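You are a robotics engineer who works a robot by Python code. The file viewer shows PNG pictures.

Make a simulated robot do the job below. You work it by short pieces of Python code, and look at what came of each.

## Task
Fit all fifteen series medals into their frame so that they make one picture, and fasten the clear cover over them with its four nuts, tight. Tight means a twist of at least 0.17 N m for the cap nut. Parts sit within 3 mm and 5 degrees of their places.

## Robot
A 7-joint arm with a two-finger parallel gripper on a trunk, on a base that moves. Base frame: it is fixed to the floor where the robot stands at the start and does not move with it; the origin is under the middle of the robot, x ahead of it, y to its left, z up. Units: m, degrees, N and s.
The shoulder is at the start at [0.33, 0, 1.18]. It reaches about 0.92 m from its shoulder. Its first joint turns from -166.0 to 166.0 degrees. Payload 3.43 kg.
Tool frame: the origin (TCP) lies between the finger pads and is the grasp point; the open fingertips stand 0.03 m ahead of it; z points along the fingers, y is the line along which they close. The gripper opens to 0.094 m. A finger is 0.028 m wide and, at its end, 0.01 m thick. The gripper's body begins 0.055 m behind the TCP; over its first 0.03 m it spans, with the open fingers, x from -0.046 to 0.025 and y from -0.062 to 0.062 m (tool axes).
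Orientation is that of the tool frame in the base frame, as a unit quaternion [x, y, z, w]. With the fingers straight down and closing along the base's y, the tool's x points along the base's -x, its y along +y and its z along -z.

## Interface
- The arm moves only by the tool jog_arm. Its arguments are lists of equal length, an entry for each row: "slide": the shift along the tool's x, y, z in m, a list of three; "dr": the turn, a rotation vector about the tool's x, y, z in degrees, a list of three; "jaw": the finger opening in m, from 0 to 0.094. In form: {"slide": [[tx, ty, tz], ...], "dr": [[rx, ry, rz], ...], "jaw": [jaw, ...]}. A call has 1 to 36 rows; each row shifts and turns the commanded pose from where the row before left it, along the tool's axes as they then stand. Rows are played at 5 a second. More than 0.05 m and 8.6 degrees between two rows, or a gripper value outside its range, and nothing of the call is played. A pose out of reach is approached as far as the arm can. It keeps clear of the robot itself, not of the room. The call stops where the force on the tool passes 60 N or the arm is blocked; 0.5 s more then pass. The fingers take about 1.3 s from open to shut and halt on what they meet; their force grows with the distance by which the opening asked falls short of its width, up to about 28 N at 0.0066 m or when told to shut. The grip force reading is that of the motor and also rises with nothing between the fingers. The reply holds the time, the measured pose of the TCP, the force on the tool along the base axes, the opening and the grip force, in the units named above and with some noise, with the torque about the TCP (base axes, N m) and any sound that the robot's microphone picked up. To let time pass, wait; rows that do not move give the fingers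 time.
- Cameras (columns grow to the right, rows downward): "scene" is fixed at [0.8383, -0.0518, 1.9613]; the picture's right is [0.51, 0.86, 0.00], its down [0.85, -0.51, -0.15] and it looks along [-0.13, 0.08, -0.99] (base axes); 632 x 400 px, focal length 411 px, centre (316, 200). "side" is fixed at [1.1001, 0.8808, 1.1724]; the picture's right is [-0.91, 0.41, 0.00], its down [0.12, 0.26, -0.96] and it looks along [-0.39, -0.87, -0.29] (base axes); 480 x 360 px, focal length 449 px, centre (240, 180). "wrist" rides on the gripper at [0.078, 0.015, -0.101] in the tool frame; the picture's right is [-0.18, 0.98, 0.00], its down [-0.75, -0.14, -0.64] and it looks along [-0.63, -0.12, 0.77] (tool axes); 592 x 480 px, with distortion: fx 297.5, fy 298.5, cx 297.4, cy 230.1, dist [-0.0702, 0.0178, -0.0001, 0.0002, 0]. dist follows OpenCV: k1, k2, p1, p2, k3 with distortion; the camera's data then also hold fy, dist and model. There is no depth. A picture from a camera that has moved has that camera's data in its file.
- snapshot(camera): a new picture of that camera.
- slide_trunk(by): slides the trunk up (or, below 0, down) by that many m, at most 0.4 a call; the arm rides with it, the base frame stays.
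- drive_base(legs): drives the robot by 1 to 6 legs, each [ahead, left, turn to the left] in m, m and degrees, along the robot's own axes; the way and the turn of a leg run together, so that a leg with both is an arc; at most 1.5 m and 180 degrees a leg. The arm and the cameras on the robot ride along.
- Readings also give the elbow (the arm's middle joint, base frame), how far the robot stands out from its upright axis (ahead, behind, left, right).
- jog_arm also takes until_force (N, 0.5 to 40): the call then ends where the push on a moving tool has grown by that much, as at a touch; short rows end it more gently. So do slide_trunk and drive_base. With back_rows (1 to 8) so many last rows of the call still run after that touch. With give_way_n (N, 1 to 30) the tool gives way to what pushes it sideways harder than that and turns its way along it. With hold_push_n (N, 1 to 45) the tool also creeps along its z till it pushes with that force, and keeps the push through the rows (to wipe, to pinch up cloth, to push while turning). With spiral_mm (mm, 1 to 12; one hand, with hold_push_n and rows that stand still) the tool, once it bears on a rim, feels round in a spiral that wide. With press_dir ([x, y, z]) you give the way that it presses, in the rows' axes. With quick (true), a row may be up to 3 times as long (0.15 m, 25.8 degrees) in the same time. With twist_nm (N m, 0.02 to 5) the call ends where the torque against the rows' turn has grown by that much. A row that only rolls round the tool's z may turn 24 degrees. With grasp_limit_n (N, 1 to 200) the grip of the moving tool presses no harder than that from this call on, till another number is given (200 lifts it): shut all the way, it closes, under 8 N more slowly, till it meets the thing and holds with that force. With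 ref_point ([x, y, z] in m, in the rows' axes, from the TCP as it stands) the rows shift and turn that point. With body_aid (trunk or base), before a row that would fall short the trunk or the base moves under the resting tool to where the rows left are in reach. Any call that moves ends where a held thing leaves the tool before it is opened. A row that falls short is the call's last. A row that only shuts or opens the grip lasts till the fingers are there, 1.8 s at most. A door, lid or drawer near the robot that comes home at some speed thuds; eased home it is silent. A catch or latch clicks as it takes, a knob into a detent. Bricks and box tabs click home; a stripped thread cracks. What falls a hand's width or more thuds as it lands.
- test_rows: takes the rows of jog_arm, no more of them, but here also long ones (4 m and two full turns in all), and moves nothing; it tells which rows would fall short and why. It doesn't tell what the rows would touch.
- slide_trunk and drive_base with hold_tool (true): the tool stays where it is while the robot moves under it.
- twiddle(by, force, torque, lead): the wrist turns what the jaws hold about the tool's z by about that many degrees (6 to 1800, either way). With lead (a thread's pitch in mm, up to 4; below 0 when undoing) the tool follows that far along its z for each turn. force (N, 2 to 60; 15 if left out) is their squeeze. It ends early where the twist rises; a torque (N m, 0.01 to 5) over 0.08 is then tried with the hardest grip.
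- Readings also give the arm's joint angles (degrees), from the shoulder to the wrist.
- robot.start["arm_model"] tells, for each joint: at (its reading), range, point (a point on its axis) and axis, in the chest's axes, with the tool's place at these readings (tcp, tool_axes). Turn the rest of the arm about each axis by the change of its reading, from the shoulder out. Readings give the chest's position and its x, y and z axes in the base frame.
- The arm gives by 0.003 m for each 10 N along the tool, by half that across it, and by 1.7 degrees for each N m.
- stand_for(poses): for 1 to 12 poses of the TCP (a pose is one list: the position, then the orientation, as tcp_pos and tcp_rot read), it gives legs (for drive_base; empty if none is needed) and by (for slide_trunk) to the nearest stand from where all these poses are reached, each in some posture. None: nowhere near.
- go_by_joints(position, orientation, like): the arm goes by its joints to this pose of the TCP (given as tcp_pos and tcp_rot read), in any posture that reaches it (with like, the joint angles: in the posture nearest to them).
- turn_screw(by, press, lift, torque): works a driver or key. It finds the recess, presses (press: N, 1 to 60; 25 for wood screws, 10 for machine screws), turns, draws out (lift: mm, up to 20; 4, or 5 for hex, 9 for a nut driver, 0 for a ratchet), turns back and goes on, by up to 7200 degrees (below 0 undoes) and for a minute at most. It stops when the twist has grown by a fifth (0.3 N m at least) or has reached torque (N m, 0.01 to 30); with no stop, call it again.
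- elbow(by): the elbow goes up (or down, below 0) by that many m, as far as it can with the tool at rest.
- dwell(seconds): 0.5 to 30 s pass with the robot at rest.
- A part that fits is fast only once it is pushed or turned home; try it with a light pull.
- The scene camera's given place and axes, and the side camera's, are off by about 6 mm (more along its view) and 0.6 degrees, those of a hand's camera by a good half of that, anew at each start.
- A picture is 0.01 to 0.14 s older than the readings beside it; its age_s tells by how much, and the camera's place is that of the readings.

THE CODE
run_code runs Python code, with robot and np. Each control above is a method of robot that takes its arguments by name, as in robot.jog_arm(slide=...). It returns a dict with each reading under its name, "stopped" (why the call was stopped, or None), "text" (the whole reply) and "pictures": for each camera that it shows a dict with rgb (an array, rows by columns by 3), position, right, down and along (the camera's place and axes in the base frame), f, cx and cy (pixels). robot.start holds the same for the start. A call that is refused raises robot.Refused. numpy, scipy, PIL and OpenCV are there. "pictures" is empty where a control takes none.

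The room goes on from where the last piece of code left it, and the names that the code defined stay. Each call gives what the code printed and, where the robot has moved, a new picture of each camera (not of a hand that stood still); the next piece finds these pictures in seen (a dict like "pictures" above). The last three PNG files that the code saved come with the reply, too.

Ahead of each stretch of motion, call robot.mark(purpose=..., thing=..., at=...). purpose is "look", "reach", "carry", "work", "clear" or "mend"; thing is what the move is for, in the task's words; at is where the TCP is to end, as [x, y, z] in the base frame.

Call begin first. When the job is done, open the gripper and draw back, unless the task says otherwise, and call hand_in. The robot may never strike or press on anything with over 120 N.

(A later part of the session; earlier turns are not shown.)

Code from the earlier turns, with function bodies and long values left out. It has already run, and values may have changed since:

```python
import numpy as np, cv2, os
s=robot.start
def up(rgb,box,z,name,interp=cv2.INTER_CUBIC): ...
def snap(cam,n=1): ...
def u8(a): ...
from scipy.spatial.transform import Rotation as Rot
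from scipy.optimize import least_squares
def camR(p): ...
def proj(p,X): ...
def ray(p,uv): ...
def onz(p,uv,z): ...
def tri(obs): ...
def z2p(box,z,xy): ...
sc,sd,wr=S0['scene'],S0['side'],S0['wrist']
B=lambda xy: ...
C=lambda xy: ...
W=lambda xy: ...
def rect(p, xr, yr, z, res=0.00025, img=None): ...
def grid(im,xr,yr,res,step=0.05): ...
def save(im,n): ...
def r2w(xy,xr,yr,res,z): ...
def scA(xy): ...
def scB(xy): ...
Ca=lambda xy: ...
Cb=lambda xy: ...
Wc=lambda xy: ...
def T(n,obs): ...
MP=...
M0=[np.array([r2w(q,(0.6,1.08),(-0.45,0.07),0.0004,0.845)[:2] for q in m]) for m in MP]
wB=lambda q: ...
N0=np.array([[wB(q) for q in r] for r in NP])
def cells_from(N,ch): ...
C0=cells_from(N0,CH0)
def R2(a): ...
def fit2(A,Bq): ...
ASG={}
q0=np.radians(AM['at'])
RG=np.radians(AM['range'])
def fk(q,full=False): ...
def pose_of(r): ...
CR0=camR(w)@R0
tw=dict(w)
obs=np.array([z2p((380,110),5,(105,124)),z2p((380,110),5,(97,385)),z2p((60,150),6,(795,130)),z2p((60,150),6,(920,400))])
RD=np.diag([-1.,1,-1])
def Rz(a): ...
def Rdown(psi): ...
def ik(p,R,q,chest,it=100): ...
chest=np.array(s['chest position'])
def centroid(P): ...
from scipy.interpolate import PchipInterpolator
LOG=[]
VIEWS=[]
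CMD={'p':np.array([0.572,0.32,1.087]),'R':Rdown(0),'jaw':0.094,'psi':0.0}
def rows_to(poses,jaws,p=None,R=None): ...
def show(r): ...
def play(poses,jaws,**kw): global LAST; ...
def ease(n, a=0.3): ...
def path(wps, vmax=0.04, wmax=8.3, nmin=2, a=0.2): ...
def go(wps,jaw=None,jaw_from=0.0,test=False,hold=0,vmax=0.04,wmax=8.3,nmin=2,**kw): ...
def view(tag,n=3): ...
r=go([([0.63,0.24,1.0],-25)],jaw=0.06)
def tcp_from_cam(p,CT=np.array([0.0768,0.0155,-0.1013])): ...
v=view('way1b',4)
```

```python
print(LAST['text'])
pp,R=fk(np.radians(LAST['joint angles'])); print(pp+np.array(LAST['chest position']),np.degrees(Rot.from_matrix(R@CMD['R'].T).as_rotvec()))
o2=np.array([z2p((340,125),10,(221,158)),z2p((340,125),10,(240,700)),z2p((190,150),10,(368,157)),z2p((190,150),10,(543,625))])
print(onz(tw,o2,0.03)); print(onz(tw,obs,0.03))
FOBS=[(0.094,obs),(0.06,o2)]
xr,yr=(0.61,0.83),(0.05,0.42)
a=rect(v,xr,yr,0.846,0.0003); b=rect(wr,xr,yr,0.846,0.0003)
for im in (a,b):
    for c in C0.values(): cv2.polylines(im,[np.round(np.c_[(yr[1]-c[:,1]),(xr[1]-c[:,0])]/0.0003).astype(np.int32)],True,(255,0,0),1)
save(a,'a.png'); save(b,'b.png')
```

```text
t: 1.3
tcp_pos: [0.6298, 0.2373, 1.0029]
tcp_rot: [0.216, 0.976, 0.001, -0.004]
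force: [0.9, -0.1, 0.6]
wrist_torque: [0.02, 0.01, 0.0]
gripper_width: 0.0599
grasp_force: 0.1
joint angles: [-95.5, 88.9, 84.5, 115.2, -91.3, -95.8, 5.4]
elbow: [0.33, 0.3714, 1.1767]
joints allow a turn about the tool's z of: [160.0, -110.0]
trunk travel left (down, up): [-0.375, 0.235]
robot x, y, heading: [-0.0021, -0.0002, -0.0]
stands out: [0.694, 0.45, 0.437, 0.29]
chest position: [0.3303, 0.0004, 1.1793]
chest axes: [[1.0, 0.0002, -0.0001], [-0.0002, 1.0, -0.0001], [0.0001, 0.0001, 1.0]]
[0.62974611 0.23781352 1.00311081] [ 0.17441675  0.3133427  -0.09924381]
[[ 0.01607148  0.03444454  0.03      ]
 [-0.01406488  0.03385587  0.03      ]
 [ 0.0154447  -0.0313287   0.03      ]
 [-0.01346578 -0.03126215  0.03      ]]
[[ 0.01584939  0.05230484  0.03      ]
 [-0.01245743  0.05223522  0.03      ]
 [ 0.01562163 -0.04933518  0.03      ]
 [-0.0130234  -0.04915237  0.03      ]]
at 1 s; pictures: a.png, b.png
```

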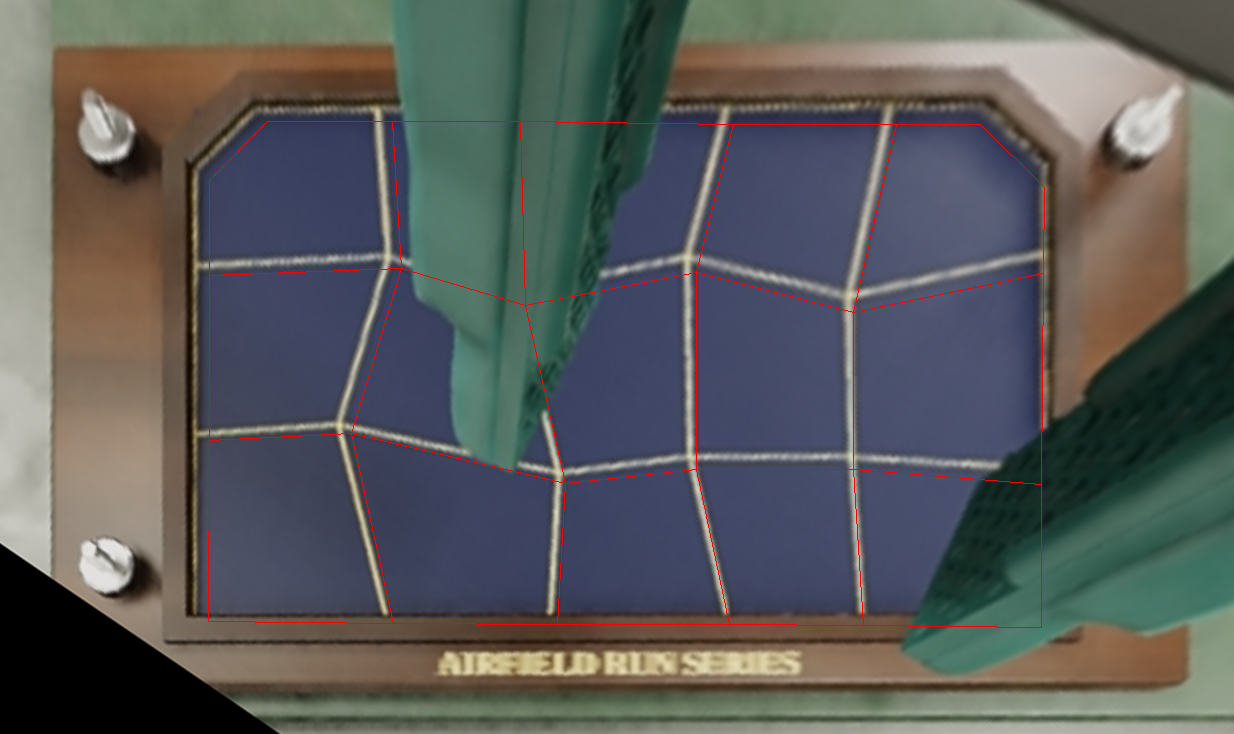

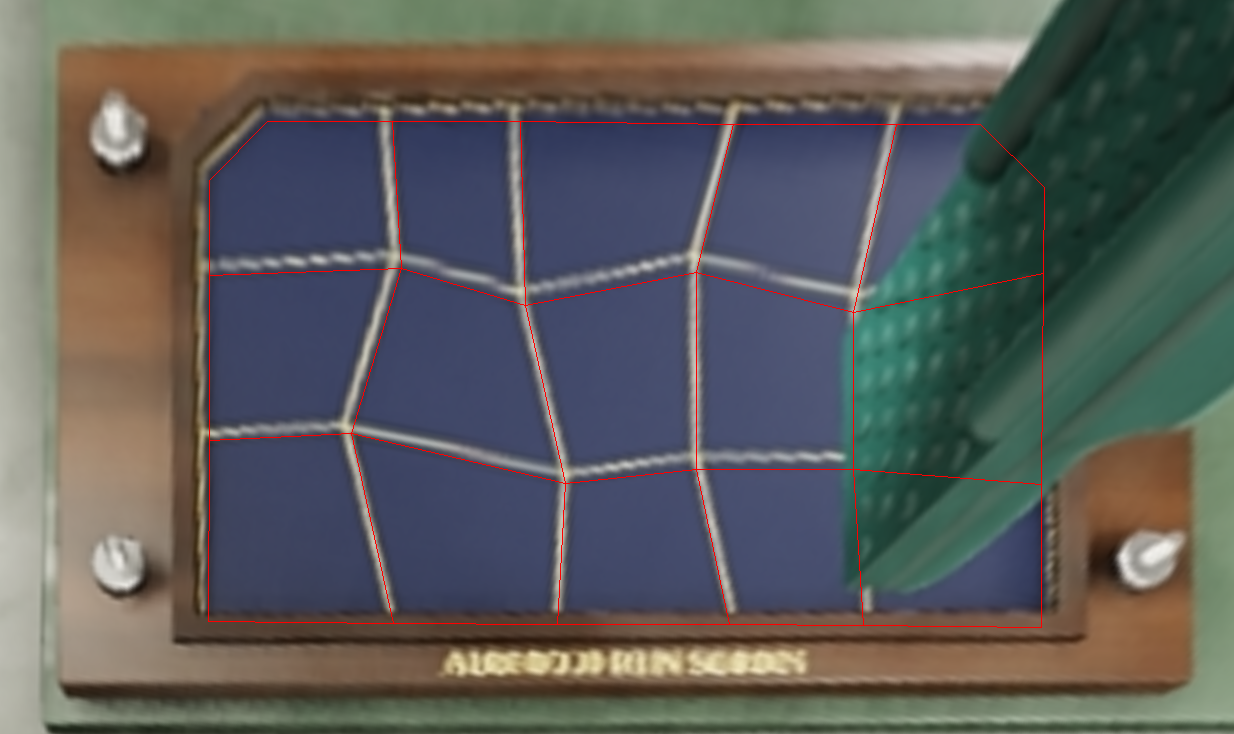

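```python
from scipy.ndimage import map_coordinates
def samp(img,uv,order=1):
    return np.stack([map_coordinates(img[...,c],[uv[...,1],uv[...,0]],order=order,mode='nearest') for c in range(3)],-1)
def profiles(p,A,Bq,h,step_px=1.5,m=0.003,ds=0.25):
    L=np.linalg.norm(Bq-A); e=proj(p,np.array([A,Bq])); n=max(4,int(np.linalg.norm(e[1]-e[0])/step_px))
    t=np.linspace(m/L,1-m/L,n); X=A+(Bq-A)*t[:,None]
    uv=proj(p,X); d=proj(p,X+(Bq-A)*1e-3)-uv; d/=np.linalg.norm(d,axis=1,keepdims=True); nr=np.c_[d[:,1],-d[:,0]]
    o=np.arange(-h,h+1e-6,ds); G=uv[:,None]+nr[:,None]*o[None,:,None]
    H,Wd=p['avg'].shape[:2]; ok=(G[...,0].min(1)>1)&(G[...,0].max(1)<Wd-2)&(G[...,1].min(1)>1)&(G[...,1].max(1)<H-2)
    ok&=((X-p['position'])@camR(p)[2]>0.02)
    return uv,nr,o,samp(p['avg'],G),ok,t
def isblue(c): return (c[...,2]>c[...,0]+8)&(c[...,2]>c[...,1]+8)&(np.abs(c[...,0]-c[...,1])<22)
def ridge(p,A,Bq,h=5,w=3.0,m=0.003):
    uv,nr,o,Pp,ok,t=profiles(p,A,Bq,h+w,m=m); out=[]
    for k in np.where(ok)[0]:
        I=Pp[k,:,0]+Pp[k,:,1]; inn=np.abs(o)<=h; j=np.argmax(np.where(inn,I,-1)); nw=int(w/0.25)
        a,b=j-nw,j+nw
        if not(isblue(Pp[k,a]) and isblue(Pp[k,b])): continue
        bg=np.linspace(I[a],I[b],b-a+1); J=I[a:b+1]-bg
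        if J.max()<40 or abs(I[a]-I[b])>0.3*J.max(): continue
        J=np.maximum(J-0.15*J.max(),0); out.append(uv[k]+nr[k]*(J*o[a:b+1]).sum()/J.sum())
    return np.array(out).reshape(-1,2)
SEG=[((r_,c),(r_,c+1)) for r_ in (1,2) for c in range(5)]+[((r_,c),(r_+1,c)) for r_ in range(3) for c in range(1,5)]
def adj(p,d):
    # camera shifted/turned in its own axes by d (m, rad)
    q=dict(p); R=camR(p); q['position']=p['position']+R.T@d[:3]
    Rn=Rot.from_rotvec(d[3:6]).as_matrix().T@R; q['right'],q['down'],q['along']=Rn; return q
def lineres(p,uv,A,Bq):
    d=ray(p,uv); n=np.cross(A-p['position'],Bq-p['position']); n/=np.linalg.norm(n)
    return (d@n)*p['f']
# frame model in its own axes: nodes as offsets; pose fx,fy,fth,fz
cen=N0[[0,0,3,3],[0,5,0,5]].mean(0); NL=N0-cen
NL[0,:,0]=0.075; NL[3,:,0]=-0.075; NL[:,0,1]=0.125; NL[:,5,1]=-0.125
def nodes3(NL,fp): return np.concatenate([NL@R2(fp[2]).T+fp[:2],np.full((4,6,1),fp[3])],-1)
def get_ridges(p,N3,h=5,w=3.0):
    return {sg:ridge(p,N3[sg[0]],N3[sg[1]],h,w) for sg in SEG}
def fitpose(p,N3,hs=(6,3),w=3.0):
    d=np.zeros(6)
    for h in hs:
        Rg=get_ridges(adj(p,d),N3,h,w)
        f=lambda d:np.concatenate([lineres(adj(p,d),u,N3[sg[0]],N3[sg[1]]) for sg,u in Rg.items() if len(u)]+[d[:3]/0.005*0.3,d[3:]/0.01*0.3])
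        sol=least_squares(f,d,loss='soft_l1',f_scale=0.3,x_scale=1e-3); d=sol.x
    return d,Rg,np.std(sol.fun),len(sol.fun)
fp=np.array([cen[0]+0.003,cen[1]+0.001,0,0.846]); N3=nodes3(NL,fp)
RID={}
for nm,p,w_,hs in [('start',wr,2.5,(4,2)),('way1',v,3,(6,3)),('scene',sc,1.75,(2.5,1.5)),('side',sd,2,(3,1.5))]:
    d,Rg,e,n=fitpose(p,N3,hs,w_); RID[nm]=Rg; print(nm,np.round(d[:3]*1000,1),np.round(np.degrees(d[3:]),2),round(e,2),n)
```

```text
start [2.3 1.3 6.5] [ 0.3  -0.46  0.54] 0.15 375
way1 [ 0.7 -1.4  4.6] [-0.06 -0.37  0.53] 0.16 585
scene [-1.   3.  -0.7] [0.06 0.14 0.05] 0.12 214
side [-2.6 -1.  -2.9] [-0.02  0.51  0.24] 0.14 163
at 1 s; pictures: none, as the robot has not moved
```

```python
free=[(r_,c,k) for r_ in range(4) for c in range(6) for k in range(2) if not((k==0 and r_ in(0,3)) or (k==1 and c in(0,5)))]
def setNL(x):
    N=NL.copy()
    for (r_,c,k),a in zip(free,x): N[r_,c,k]=a
    return N
BAV=[(wr,RID['start']),(v,RID['way1'])]
def ba(x0=None):
    def unpack(x): return x[:6],x[6:12],x[12:18],x[18:22],setNL(x[22:22+len(free)]),x[22+len(free):].reshape(-1,6)
    def f(x):
        he,ds,dd,fp_,N,dv=unpack(x); N3=nodes3(N,fp_); out=[]
        for p,Rg in [(adj(adj(p,dv[k]),he),Rg) for k,(p,Rg) in enumerate(BAV)]+[(adj(sc,ds),RID['scene']),(adj(sd,dd),RID['side'])]:
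            out+=[lineres(p,u,N3[sg[0]],N3[sg[1]])/0.3 for sg,u in Rg.items() if len(u)]
        out+=[he[:3]/0.003,he[3:]/0.006,ds[:3]/0.006,ds[3:]/0.01,dd[:3]/0.006,dd[3:]/0.01,(dv[:,:3]/0.0003).ravel(),(dv[:,3:]/0.0007).ravel(),(N-NL).ravel()/0.003]
        out+=[(N[1:3,1:5].mean((0,1))-NL[1:3,1:5].mean((0,1)))/0.0002]
        return np.concatenate(out)
    x=np.r_[np.zeros(18),fp,[NL[a] for a in free],np.zeros(6*len(BAV))]
    sol=least_squares(f,x,x_scale=1e-3)
    sig=np.sqrt(np.diag(np.linalg.inv(sol.jac.T@sol.jac)))
    return unpack(sol.x),sig,np.std(sol.fun)
(HE,DS,DD,FP,NLf,DV),sig,e=ba()
pr=lambda d:(np.round(d[:3]*1000,2),np.round(np.degrees(d[3:]),2))
print(e,pr(HE),pr(sig[:6])); print(pr(DS),pr(DD)); print(FP,sig[18:22]); print(np.round((NLf-NL)*1000,1)[1:3]); print([pr(d) for d in DV])
scc=adj(sc,DS); sdc=adj(sd,DD)
M1=[onz(scc,np.array([scA(q) for q in m]),0.846)[:,:2] for m in MP]
print(M1[11],M1[11]-M0[11])
print(onz(adj(wr,HE),[Wc((603,155)),Wc((363,185)),Wc((457,325))],0.846))
print(onz(adj(tw,HE),obs,0.03))
```

```text
0.32193201329874094 (array([-3.31,  0.41,  2.58]), array([0.07, 0.28, 0.28])) (array([1.34, 2.  , 2.18]), array([0.14, 0.18, 0.18]))
(array([-1.19, -0.55, -3.03]), array([-0.1 ,  0.14, -0.37])) (array([ 2.13, -2.96, -2.89]), array([ 0.03,  0.25, -0.02]))
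[0.71938351 0.2332987  0.00796596 0.84901097] [0.00157998 0.00159611 0.0087513  0.00295028]
[[[ 0.   0. ]
  [ 0.2 -0. ]
  [ 0.3  0.1]
  [ 0.   0.3]
  [-0.2  0.2]
  [-0.1  0. ]]

 [[-0.2  0. ]
  [ 0.1  0. ]
  [-0.2 -0.4]
  [ 0.2  0.1]
  [-0.4 -0.2]
  [-0.3  0. ]]]
[(array([0.01, 0.03, 0.09]), array([ 0.02,  0.01, -0.  ])), (array([-0.05, -0.03, -0.06]), array([-0.02, -0.  ,  0.01]))]
[[ 0.68530271 -0.00476978]
 [ 0.68479275 -0.05124293]
 [ 0.64552039 -0.04506949]
 [ 0.65038236  0.00903769]] [[0.00250271 0.00043022]
 [0.00279275 0.00035707]
 [0.00272039 0.00013051]
 [0.00238236 0.00023769]]
[[ 0.65277776  0.00764726  0.846     ]
 [ 0.64886891 -0.0464114   0.846     ]
 [ 0.68383885 -0.05094858  0.846     ]]
[[ 0.01517353  0.04915227  0.03      ]
 [-0.01281929  0.04906576  0.03      ]
 [ 0.01533582 -0.05101646  0.03      ]
 [-0.01283972 -0.05085491  0.03      ]]
at 1 s; pictures: none, as the robot has not moved
```

```python
CHL=np.array([[0.075-0.018,0.125],[0.075,0.125-0.018],[0.075,-0.125+0.018],[0.075-0.018,-0.125]])
CL=cells_from(NLf,CHL)   # cell polygons in frame axes
CELL={i:ASG[i][1] for i in range(15)}; SH={i:ASG[i][2] for i in range(15)}
def medal_pose0(i):
    th,t,e=fit2(CL[CELL[i]],np.roll(M1[i],-SH[i],0)); return np.r_[t,th]
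def tf(Pq,ps): return Pq@R2(ps[2]).T+ps[:2]
MPOSE={i:medal_pose0(i) for i in range(15)}
def pairs(i):
    k=CELL[i]
    if k==(0,0): return {'TB':(1,3),'LR':(4,2)}
    if k==(0,4): return {'TB':(0,3),'LR':(4,2)}
    return {'TB':(0,2),'LR':(3,1)}
def grip(i,kind,poly=None):
    c=CL[CELL[i]] if poly is None else poly; n=len(c); a,b=pairs(i)[kind]
    ea=c[(a+1)%n]-c[a]; eb=c[b]-c[(b+1)%n]; ea=ea/np.linalg.norm(ea); eb=eb/np.linalg.norm(eb)
    u=ea+eb; u/=np.linalg.norm(u); nn=np.array([-u[1],u[0]]); al=np.degrees(np.arccos(np.clip(ea@eb,-1,1)))
    g=centroid(c)
    def hit(P_,e,s_): # offset along nn of the edge line at station s_
        t=(s_-(P_-g)@u)/(e@u); return (P_+e*t-g)@nn
    wd=lambda s_:abs(hit(c[a],ea,s_)-hit(c[b],eb,s_))
    sgn=np.sign(wd(0.01)-wd(-0.01)); s0=-sgn*min(0.008,max(0,al-2)*0.001)
    sp=s0+sgn*0.014
    mid=(hit(c[a],ea,sp)+hit(c[b],eb,sp))/2
    return g+u*s0+nn*mid, np.degrees(np.arctan2(nn[1],nn[0]))-90, wd(sp), al
KIND={9:['TB'],11:['LR'],1:['TB'],8:['LR'],3:['TB'],4:['TB'],5:['TB'],13:['TB'],7:['LR'],0:['LR'],10:['TB'],14:['TB'],6:['TB'],12:['TB'],2:['TB']}
J7={}
for i in range(15):
    c=centroid(M1[i]); q,e=ik(np.r_[c,0.875],Rdown(-45),np.radians(LAST['joint angles']),chest)
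    c2=centroid(C0[CELL[i]]); q2,e2=ik(np.r_[c2,0.88],Rdown(0),np.radians(LAST['joint angles']),chest); J7[i]=(np.degrees(q[6])-45,np.degrees(q2[6]))
OPT={}
for i in range(15):
    OPT[i]=[]
    for kind in KIND[i]:
        g,ps,wd,al=grip(i,kind)
        for k in range(-3,4):
            pq=ps+180*k
            for m in (-1,0,1):
                pp=pq+np.degrees(MPOSE[i][2])+360*m
                if abs(pp-pq)<200 and abs(J7[i][0]-pp)<150 and abs(J7[i][1]-pq)<150: OPT[i].append((kind,round(pp,1),round(pq,1)))
    print(i,CELL[i],round(wd*1000,1),round(al,1),np.round(J7[i]),OPT[i])
```

```text
0 (1, 4) 56.8 0.4 [-29. -34.] [('LR', np.float64(-93.3), np.float64(-179.8)), ('LR', np.float64(86.7), np.float64(0.2))]
1 (0, 2) 49.9 10.8 [-37. -14.] [('TB', np.float64(4.3), np.float64(-84.6))]
2 (2, 4) 44.7 4.3 [-40. -36.] [('TB', np.float64(98.0), np.float64(-92.2)), ('TB', np.float64(-82.0), np.float64(87.8))]
3 (0, 4) 51.6 11.6 [-42. -30.] [('TB', np.float64(-178.0), np.float64(-84.2)), ('TB', np.float64(2.0), np.float64(95.8))]
4 (1, 0) 49.5 0.9 [-53.  -0.] [('TB', np.float64(-189.5), np.float64(-87.4)), ('TB', np.float64(-9.5), np.float64(92.6))]
5 (1, 1) 51.0 3.5 [-58.  -9.] [('TB', np.float64(-206.3), np.float64(-104.9)), ('TB', np.float64(-26.3), np.float64(75.1))]
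6 (2, 2) 45.7 6.6 [-57. -19.] [('TB', np.float64(13.2), np.float64(-86.7))]
7 (1, 3) 47.4 0.2 [-54. -25.] [('LR', np.float64(84.0), np.float64(0.3))]
8 (0, 3) 48.3 2.6 [-65. -23.] [('LR', np.float64(-186.3), np.float64(-14.1))]
9 (0, 0) 44.6 2.2 [-73.   1.] [('TB', np.float64(-2.1), np.float64(-88.9))]
10 (2, 0) 57.0 3.1 [-75.  -1.] [('TB', np.float64(-168.1), np.float64(-88.5)), ('TB', np.float64(11.9), np.float64(91.5))]
11 (0, 1) 37.7 1.9 [-65.  -7.] [('LR', np.float64(-93.4), np.float64(2.9))]
12 (2, 3) 46.5 0.8 [-79. -27.] [('TB', np.float64(-96.2), np.float64(89.6))]
13 (1, 2) 57.5 4.2 [-88. -17.] [('TB', np.float64(-80.1), np.float64(98.7))]
14 (2, 1) 50.5 13.1 [-90. -10.] [('TB', np.float64(-17.7), np.float64(-96.6))]
at 1 s; pictures: none, as the robot has not moved
```

```python
import random
random.seed(1)
def cost(od,op):
    c=0
    for a,b in zip(od[:-1],od[1:]):
        d=np.linalg.norm(centroid(C0[CELL[a]])-centroid(M1[b])); t=abs(OPT[a][op[a]][2]-OPT[b][op[b]][1])
        c+=max(d/0.04,t/8)+t/40
    return c
best=None
for rep in range(4):
    od=[11]+random.sample([i for i in range(15) if i!=11],14); op={i:0 for i in range(15)}; c=cost(od,op)
    for it in range(6000):
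        Tm=3*(1-it/6000)+0.01; o2_=od[:]; p2=dict(op)
        if random.random()<0.7:
            a=random.randrange(1,15); x=o2_.pop(a); o2_.insert(random.randrange(1,15),x)
            if random.random()<0.5: p2[x]=random.randrange(len(OPT[x]))
        else:
            x=random.randrange(15); p2[x]=random.randrange(len(OPT[x]))
        c2=cost(o2_,p2)
        if c2<c or random.random()<np.exp((c-c2)/Tm): od,op,c=o2_,p2,c2
    if best is None or c<best[0]: best=(c,od,op)
ORDER=best[1]; PLAN={i:OPT[i][best[2][i]] for i in ORDER}
print(best[0],[(i,CELL[i],int(PLAN[i][1]),int(PLAN[i][2])) for i in ORDER])
def pick_xy(i):
    g,ps,wd,al=grip(i,PLAN[i][0]); xy=tf(g,MPOSE[i]); a=ps+np.degrees(MPOSE[i][2]); a+=180*round((PLAN[i][1]-a)/180)
    return xy,a,wd
xy,a,wd=pick_xy(11); print(xy,a,wd)
r=go([([0.65,0.10,0.965],-62),(np.r_[xy,0.915],a)],jaw=round(wd+0.016,3))
v=view('hover11'); pp,R=tcp_from_cam(v); print(np.round((pp-CMD['p'])*1000,1),np.round(np.degrees(Rot.from_matrix(R@CMD['R'].T).as_rotvec()),2))
up(u8(v['avg']),(150,40,450,290),4,'a.png')
```

```text
160.11276768718767 [(11, (0, 1), -93, 2), (1, (0, 2), 4, -84), (5, (1, 1), -26, 75), (9, (0, 0), -2, -88), (0, (1, 4), -93, -179), (8, (0, 3), -186, -14), (4, (1, 0), -9, 92), (6, (2, 2), 13, -86), (14, (2, 1), -17, -96), (12, (2, 3), -96, 89), (7, (1, 3), 84, 0), (3, (0, 4), 2, 95), (2, (2, 4), 98, -92), (13, (1, 2), -80, 98), (10, (2, 0), 11, 91)]
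[ 0.66643778 -0.02303277] -93.3809628472729 0.03773102248987281
t 3.8 p [ 0.6645 -0.0253  0.9155] dp_mm [-1.9 -2.3  0.5] dR [ 0.07 -0.25 -0.11] F [-0.8, 0.9, -0.4] T [0.0, 0.02, 0.01] w 0.0538 g 0.2 q [-57.6, 77.9, 92.2, 123.8, -78.4, -94.9, 27.5] ch [0.3295, 0.0005, 1.1807] stop None
["joints allow a turn about the tool's z of: [80.0, -200.0]"]
[-0.  -0.9  0.5] [ 0.01 -0.32 -0.06]
at 4 s; pictures: scene, wrist, side, a.png
```

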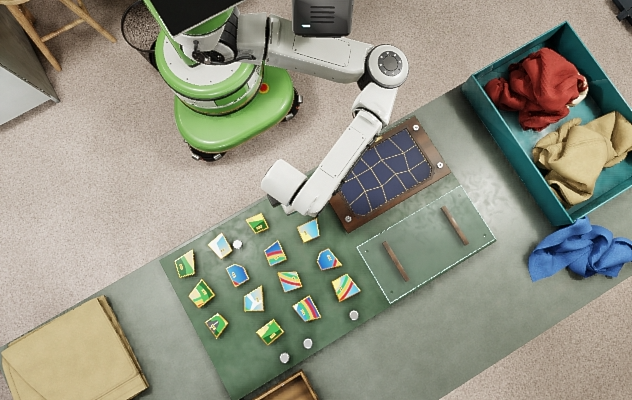

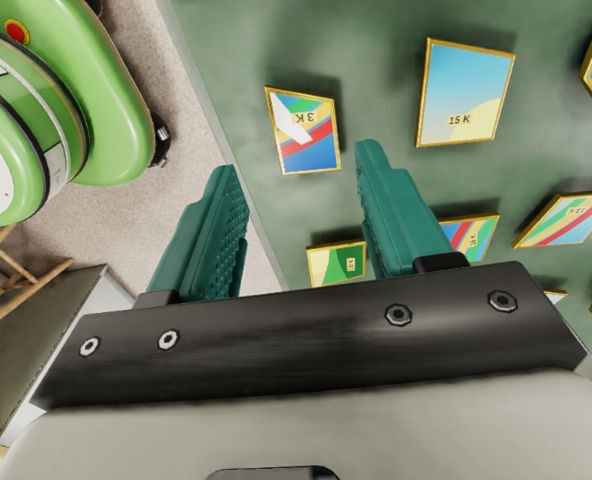

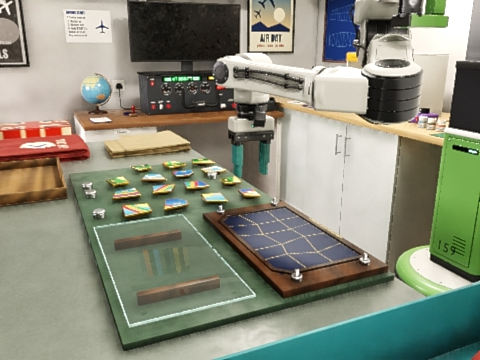

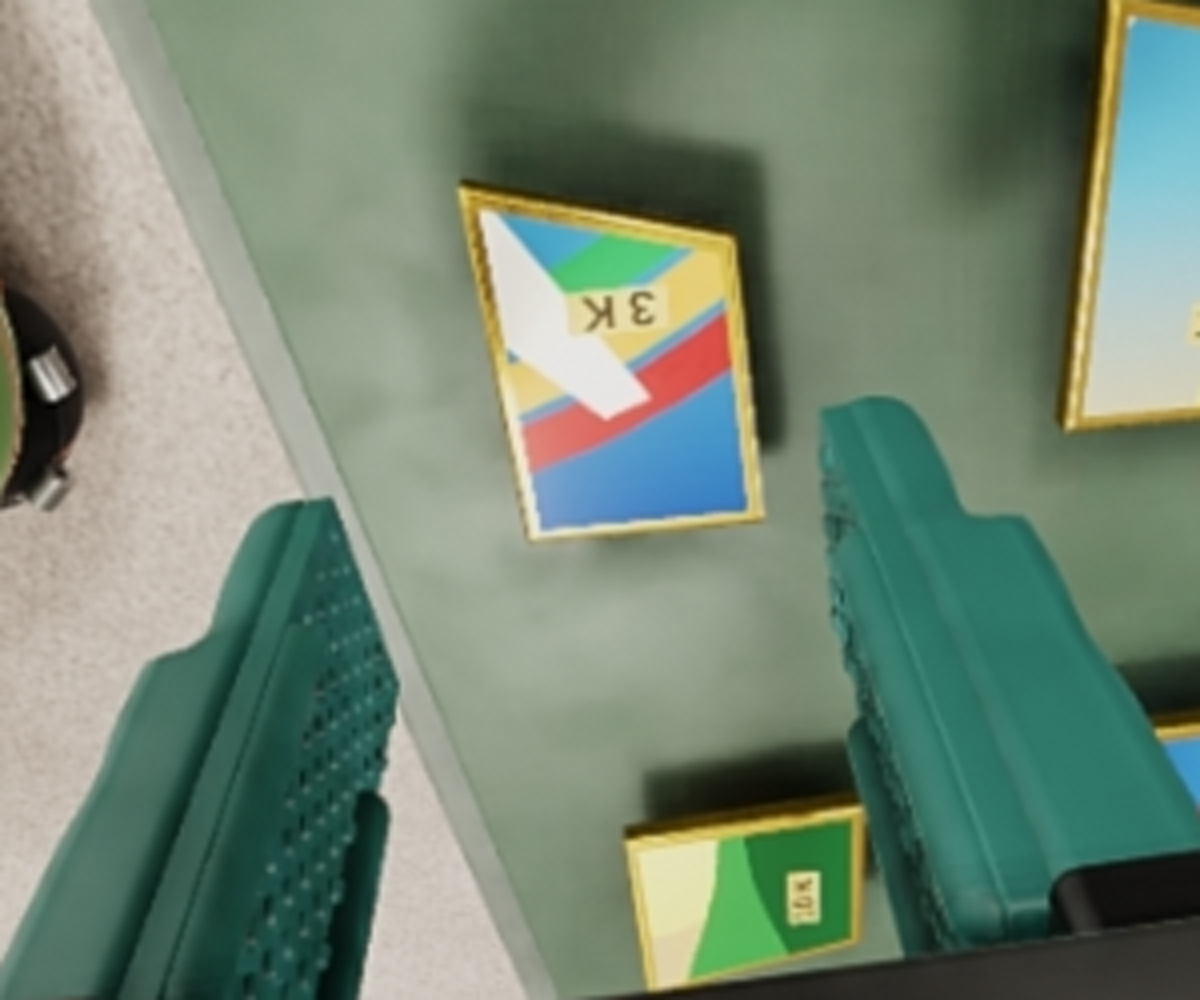

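```python
v=view('hover11',6); VIEWS.pop(-2)
up(u8(v['avg']),(255,75,355,185),10,'a.png',cv2.INTER_LANCZOS4)
up(u8(v['avg']),(405,28,525,158),9,'b.png',cv2.INTER_LANCZOS4)
up(u8(v['avg']),(430,180,592,270),8,'c.png',cv2.INTER_LANCZOS4)
```

```text
at 4 s; pictures: a.png, b.png, c.png
```

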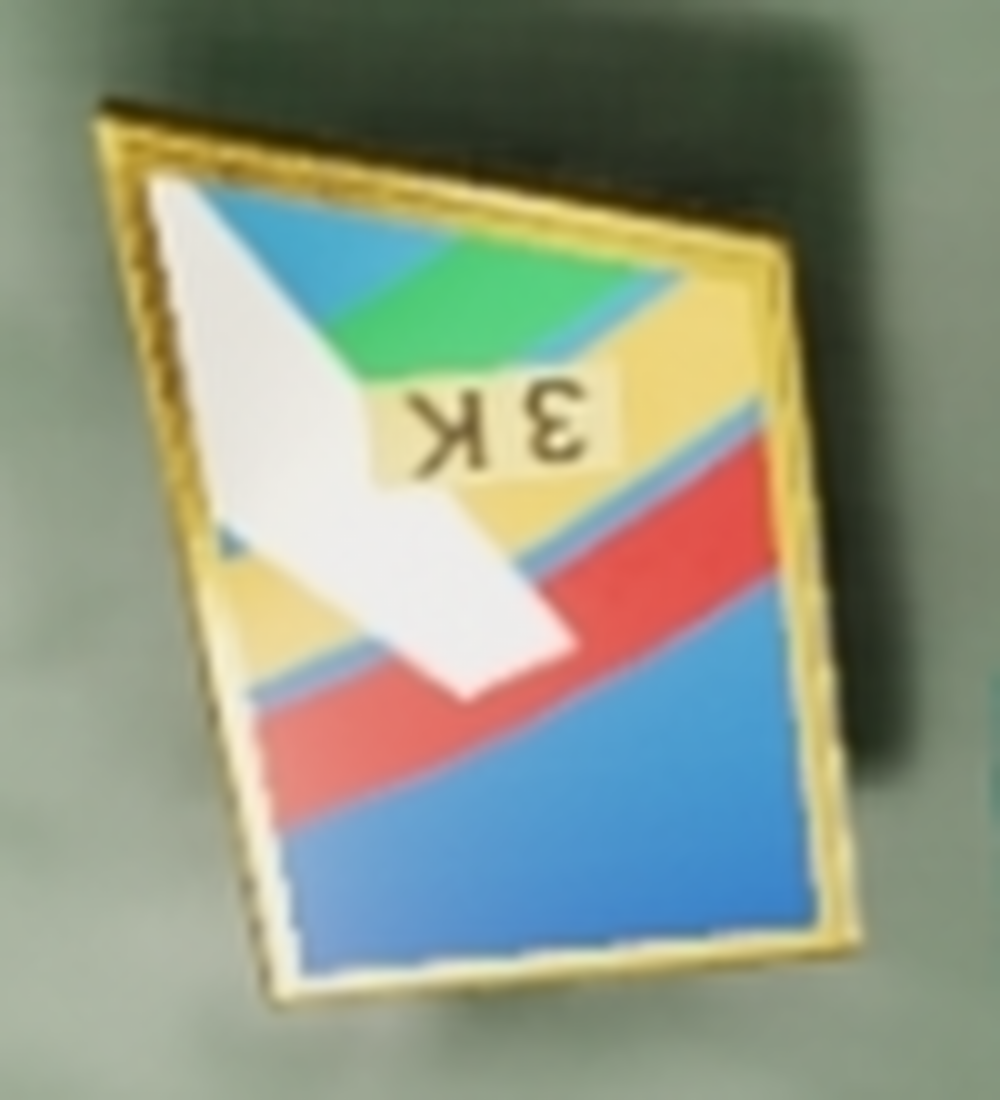

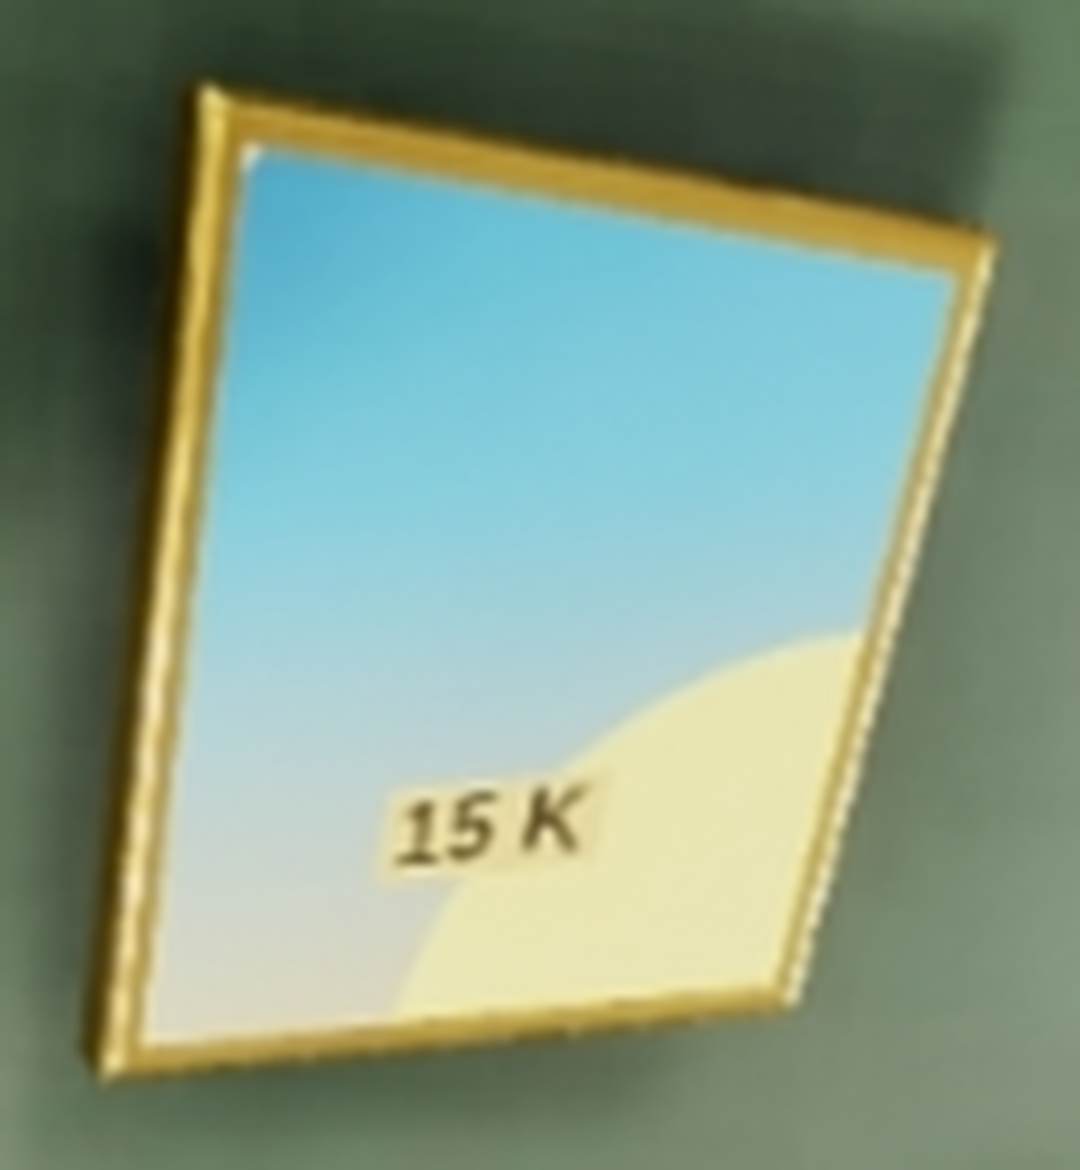

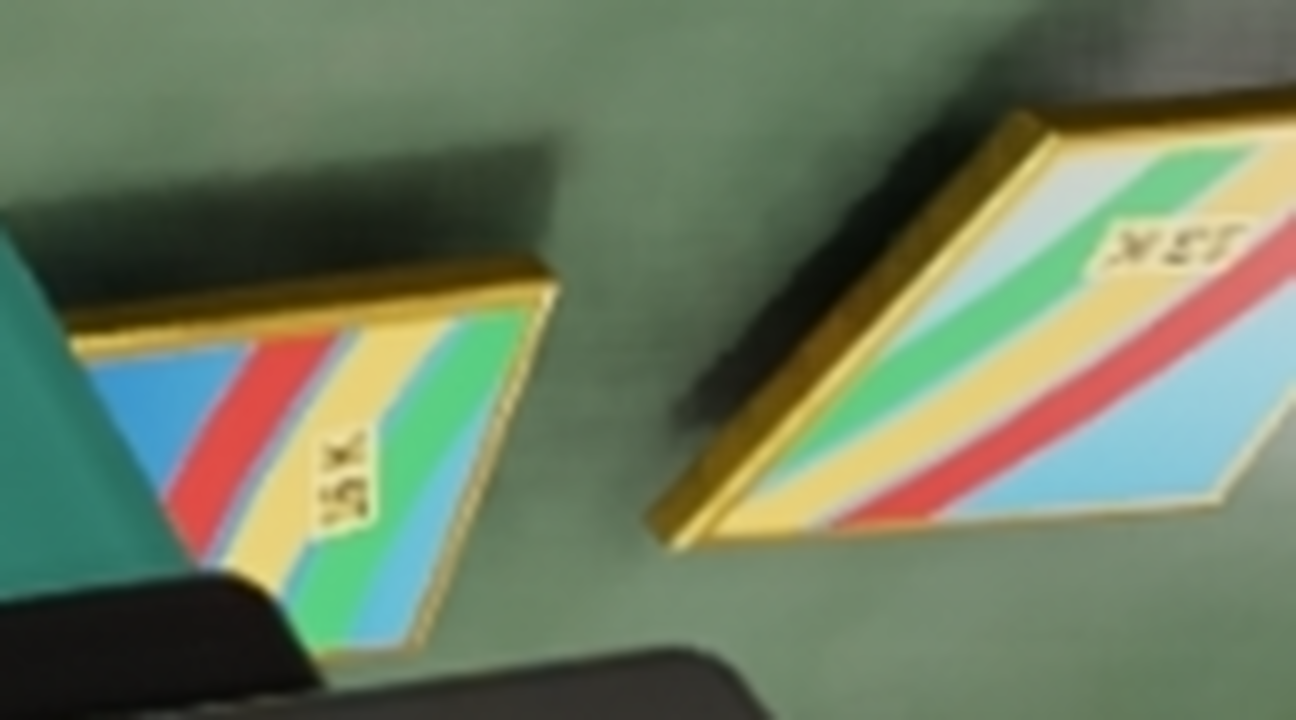

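```python
from scipy.ndimage import gaussian_filter1d
def inset(Pq,d):
    n=len(Pq); d=np.broadcast_to(d,(n,)); E=np.roll(Pq,-1,0)-Pq; E=E/np.linalg.norm(E,axis=1,keepdims=True)
    Nn=np.c_[-E[:,1],E[:,0]]
    if ((centroid(Pq)-Pq[0])@Nn[0])<0: Nn=-Nn
    c=(Nn*Pq).sum(1)+d
    return np.array([np.linalg.solve(np.array([Nn[j-1],Nn[j]]),[c[j-1],c[j]]) for j in range(n)])
def z3(Pq,z): return np.c_[Pq,np.full(len(Pq),z)]
def isgold(c): return (c[...,0]>=c[...,1]-2)&(c[...,1]>c[...,2]+18)&(c[...,0]-c[...,1]<75)&(c[...,1]>0.6*c[...,0])
def edge_pts(p,P3,h=2.0,mode='in',m=0.003,mask=None):
    out={}; cuv=proj(p,P3.mean(0))[0]
    for j in range(len(P3)):
        A,Bq=P3[j],P3[(j+1)%len(P3)]
        uv,nr,o,Pp,ok,t=profiles(p,A,Bq,h+2.5,m=m)
        if (uv.mean(0)-cuv)@nr.mean(0)<0: nr=-nr; Pp=Pp[:,::-1]   # o>0 is outward
        Pp=gaussian_filter1d(Pp,1.2,axis=1); G=np.gradient(Pp,axis=1)*4; pts=[]
        for k in np.where(ok)[0]:
            if mask is not None and mask[int(uv[k,1]),int(uv[k,0])]: continue
            g=np.linalg.norm(G[k],axis=1); inn=np.where(np.abs(o)<=h)[0]
            cand=[a for a in inn if g[a]>=g[a-1] and g[a]>g[a+1] and g[a]>14]
            if mode=='in':
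                cand=[a for a in cand if isgold(Pp[k,a+5]) and not isgold(Pp[k,a-7]) and np.linalg.norm(Pp[k,a-9]-Pp[k,a-6])<0.3*np.linalg.norm(Pp[k,a+5]-Pp[k,a-6])]
                if not cand: continue
                a=cand[0]
            else:
                cand=[a for a in cand if isgold(Pp[k,a-4]) and not isgold(Pp[k,a+7])]
                if not cand: continue
                a=cand[-1]
            lo,hi=a-3,a+4; ww=np.maximum(g[lo:hi]-0.6*g[a],0)
            pts.append(uv[k]+nr[k]*(ww*o[lo:hi]).sum()/ww.sum())
        out[j]=np.array(pts).reshape(-1,2)
    return out
DIN=0.0025
def mpoly(i,ps,z,d=None): return z3(tf(inset(CL[CELL[i]],DIN if d is None else d),ps),z)
def polyres(p,E,P3): 
    L=[lineres(p,u,P3[j],P3[(j+1)%len(P3)]) for j,u in E.items() if len(u)]
    return np.concatenate(L) if L else np.zeros(0)
def fit_medal(p,i,ps,z,hs=(7,4,2),freez=False,mask=None):
    x=np.r_[ps,z]; c0=centroid(CL[CELL[i]])
    for h in hs:
        E=edge_pts(p,mpoly(i,x[:3],x[3]),h,mask=mask); x0=x.copy()
        def f(y): return np.r_[polyres(p,E,mpoly(i,y[:3],y[3])),(tf(c0,y[:3])-tf(c0,x0[:3]))/0.02,(y[2]-x0[2])/0.2,(y[3]-z)/(0.02 if freez else 1e-5)]
        sol=least_squares(f,x,loss='cauchy',f_scale=0.3 if h<3 else 0.6,x_scale=[1e-3,1e-3,1e-2,1e-3]); x=sol.x
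    return x,E,np.median(np.abs(sol.fun)),[len(u) for u in E.values()]
def overlay(p,polys,name,pts=(),z=6,pad=18,box=None):
    if box is None:
        al=np.vstack([proj(p,q) for q in polys]); H,Wd=p['avg'].shape[:2]
        box=(max(0,int(al[:,0].min()-pad)),max(0,int(al[:,1].min()-pad)),min(Wd,int(al[:,0].max()+pad)),min(H,int(al[:,1].max()+pad)))
    z=min(z,1400/(box[2]-box[0]),1100/(box[3]-box[1]))
    im=cv2.resize(u8(p['avg'])[box[1]:box[3],box[0]:box[2]],None,fx=z,fy=z,interpolation=cv2.INTER_CUBIC)
    cv=lambda uv:np.round(((uv-box[:2]+0.5)*z-0.5)*16).astype(np.int32)
    for q in polys:
        qq=np.vstack([np.linspace(q[j],q[(j+1)%len(q)],6) for j in range(len(q))])
        cv2.polylines(im,[cv(proj(p,qq))],True,(255,0,255),1,cv2.LINE_AA,4)
    for u in pts:
        for a in cv(u): cv2.circle(im,tuple(int(b) for b in a),24,(0,0,0),-1,cv2.LINE_AA,4)
    if name: save(im,name)
    return im
vc=adj(v,HE); pl=[];pt=[]
for i in (11,7,12,8,4):
    x,E,e,n=fit_medal(vc,i,MPOSE[i],0.849,hs=(8,5,3,2),freez=i in(11,7))
    print(i,np.round(tf(centroid(CL[CELL[i]]),x[:3]),4),np.round(tf(centroid(CL[CELL[i]]),MPOSE[i]),4),np.degrees(x[2]-MPOSE[i][2]).round(2),x[3].round(4),round(e,2),n); pl.append(mpoly(i,x[:3],x[3])); pt+=list(E.values())
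overlay(vc,pl,'a.png',pt);
```

```text
11 [ 0.6711 -0.0165] [ 0.6658 -0.023 ] -2.68 0.8492 0.2 [34, 42, 29, 37]
7 [ 0.7542 -0.0232] [ 0.7542 -0.0232] 0.0 0.849 0.0 [0, 0, 0, 0]
12 [ 0.6714 -0.1283] [ 0.6657 -0.1332] -0.19 0.849 0.07 [0, 23, 20, 3]
8 [ 0.7675 -0.1275] [ 0.7614 -0.1337] -0.46 0.849 0.1 [0, 30, 16, 0]
4 [ 0.8496 -0.1295] [ 0.8432 -0.135 ] 1.43 0.849 0.04 [6, 23, 6, 0]
at 4 s; pictures: a.png
```

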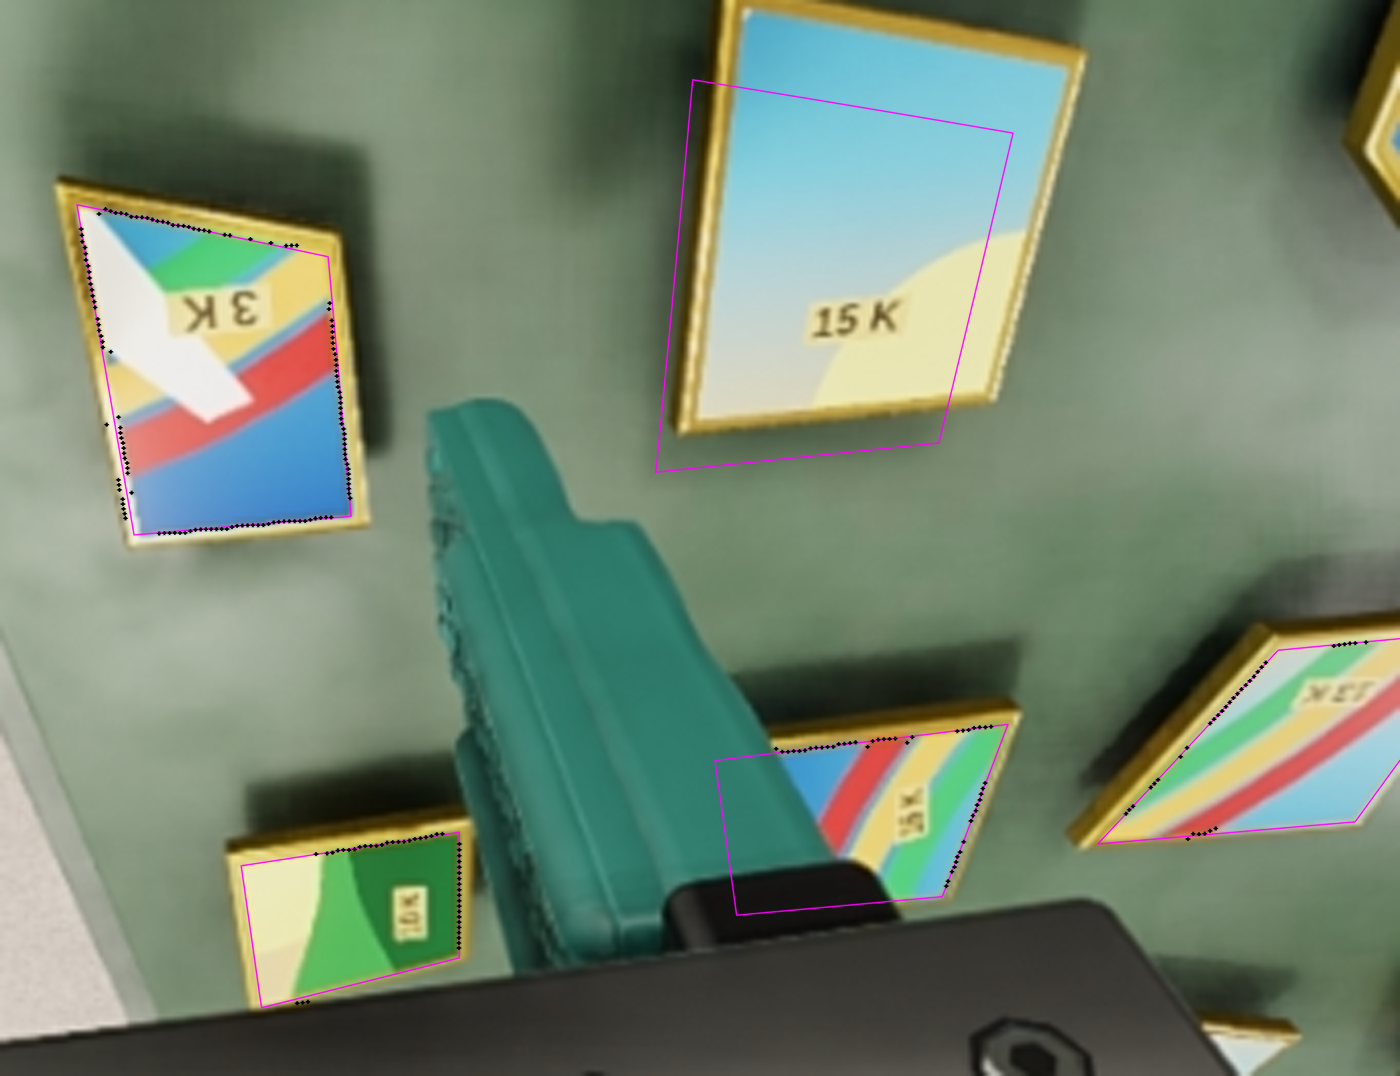

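```python
def shift_pose(ps,d): return np.r_[ps[:2]+d,ps[2]]
MOBS={}  # (view index, medal) -> edges
vi=len(VIEWS)-1
for i in (11,7,12,8,4):
    x,E,e,n=fit_medal(vc,i,shift_pose(MPOSE[i],np.array([0.0057,0.0058])),0.849,hs=(5,3,2,1.5)); MOBS[vi,i]=E
    print(i,np.round(tf(centroid(CL[CELL[i]]),x[:3])-tf(centroid(CL[CELL[i]]),MPOSE[i]),4),np.degrees(x[2]-MPOSE[i][2]).round(2),round(e,2),n)
wc=adj(wr,HE); pl=[];pt=[]
for i in (11,7,8,5,12):
    x,E,e,n=fit_medal(wc,i,shift_pose(MPOSE[i],np.array([0.001,0.0015])),0.849,hs=(2.5,1.5,1)); MOBS[0,i]=E
    print(i,np.round(tf(centroid(CL[CELL[i]]),x[:3])-tf(centroid(CL[CELL[i]]),MPOSE[i]),4),np.degrees(x[2]-MPOSE[i][2]).round(2),round(e,2),n); pl.append(mpoly(i,x[:3],x[3])); pt+=list(E.values())
overlay(wc,pl,'a.png',pt,z=8);
up(u8(v['avg']),(190,150,270,250),10,'b.png')
up(u8(v['avg']),(340,125,420,225),10,'c.png')
print([ (k,p['tag']) for k,p in enumerate(VIEWS)])
```

```text
11 [0.0054 0.0064] -2.65 0.2 [34, 40, 29, 37]
7 [0.006  0.0066] -0.27 0.08 [53, 26, 0, 58]
12 [0.0057 0.005 ] -0.2 0.06 [0, 23, 20, 3]
8 [0.0061 0.0062] -0.38 0.09 [0, 29, 19, 0]
4 [0.0065 0.0057] 1.43 0.03 [6, 22, 3, 0]
11 [0.0017 0.0031] -1.25 0.1 [0, 9, 9, 0]
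7 [0.0011 0.0036] 2.74 0.2 [2, 0, 0, 14]
8 [0.0005 0.0047] -0.72 0.05 [13, 13, 0, 1]
5 [-0.002  -0.0002] -0.8 0.13 [0, 10, 0, 0]
12 [ 0.0009 -0.0001] -0.07 0.03 [0, 14, 0, 0]
[(0, 'start'), (1, 'way1'), (2, 'way1b'), (3, 'hover11')]
at 4 s; pictures: a.png, b.png, c.png
```

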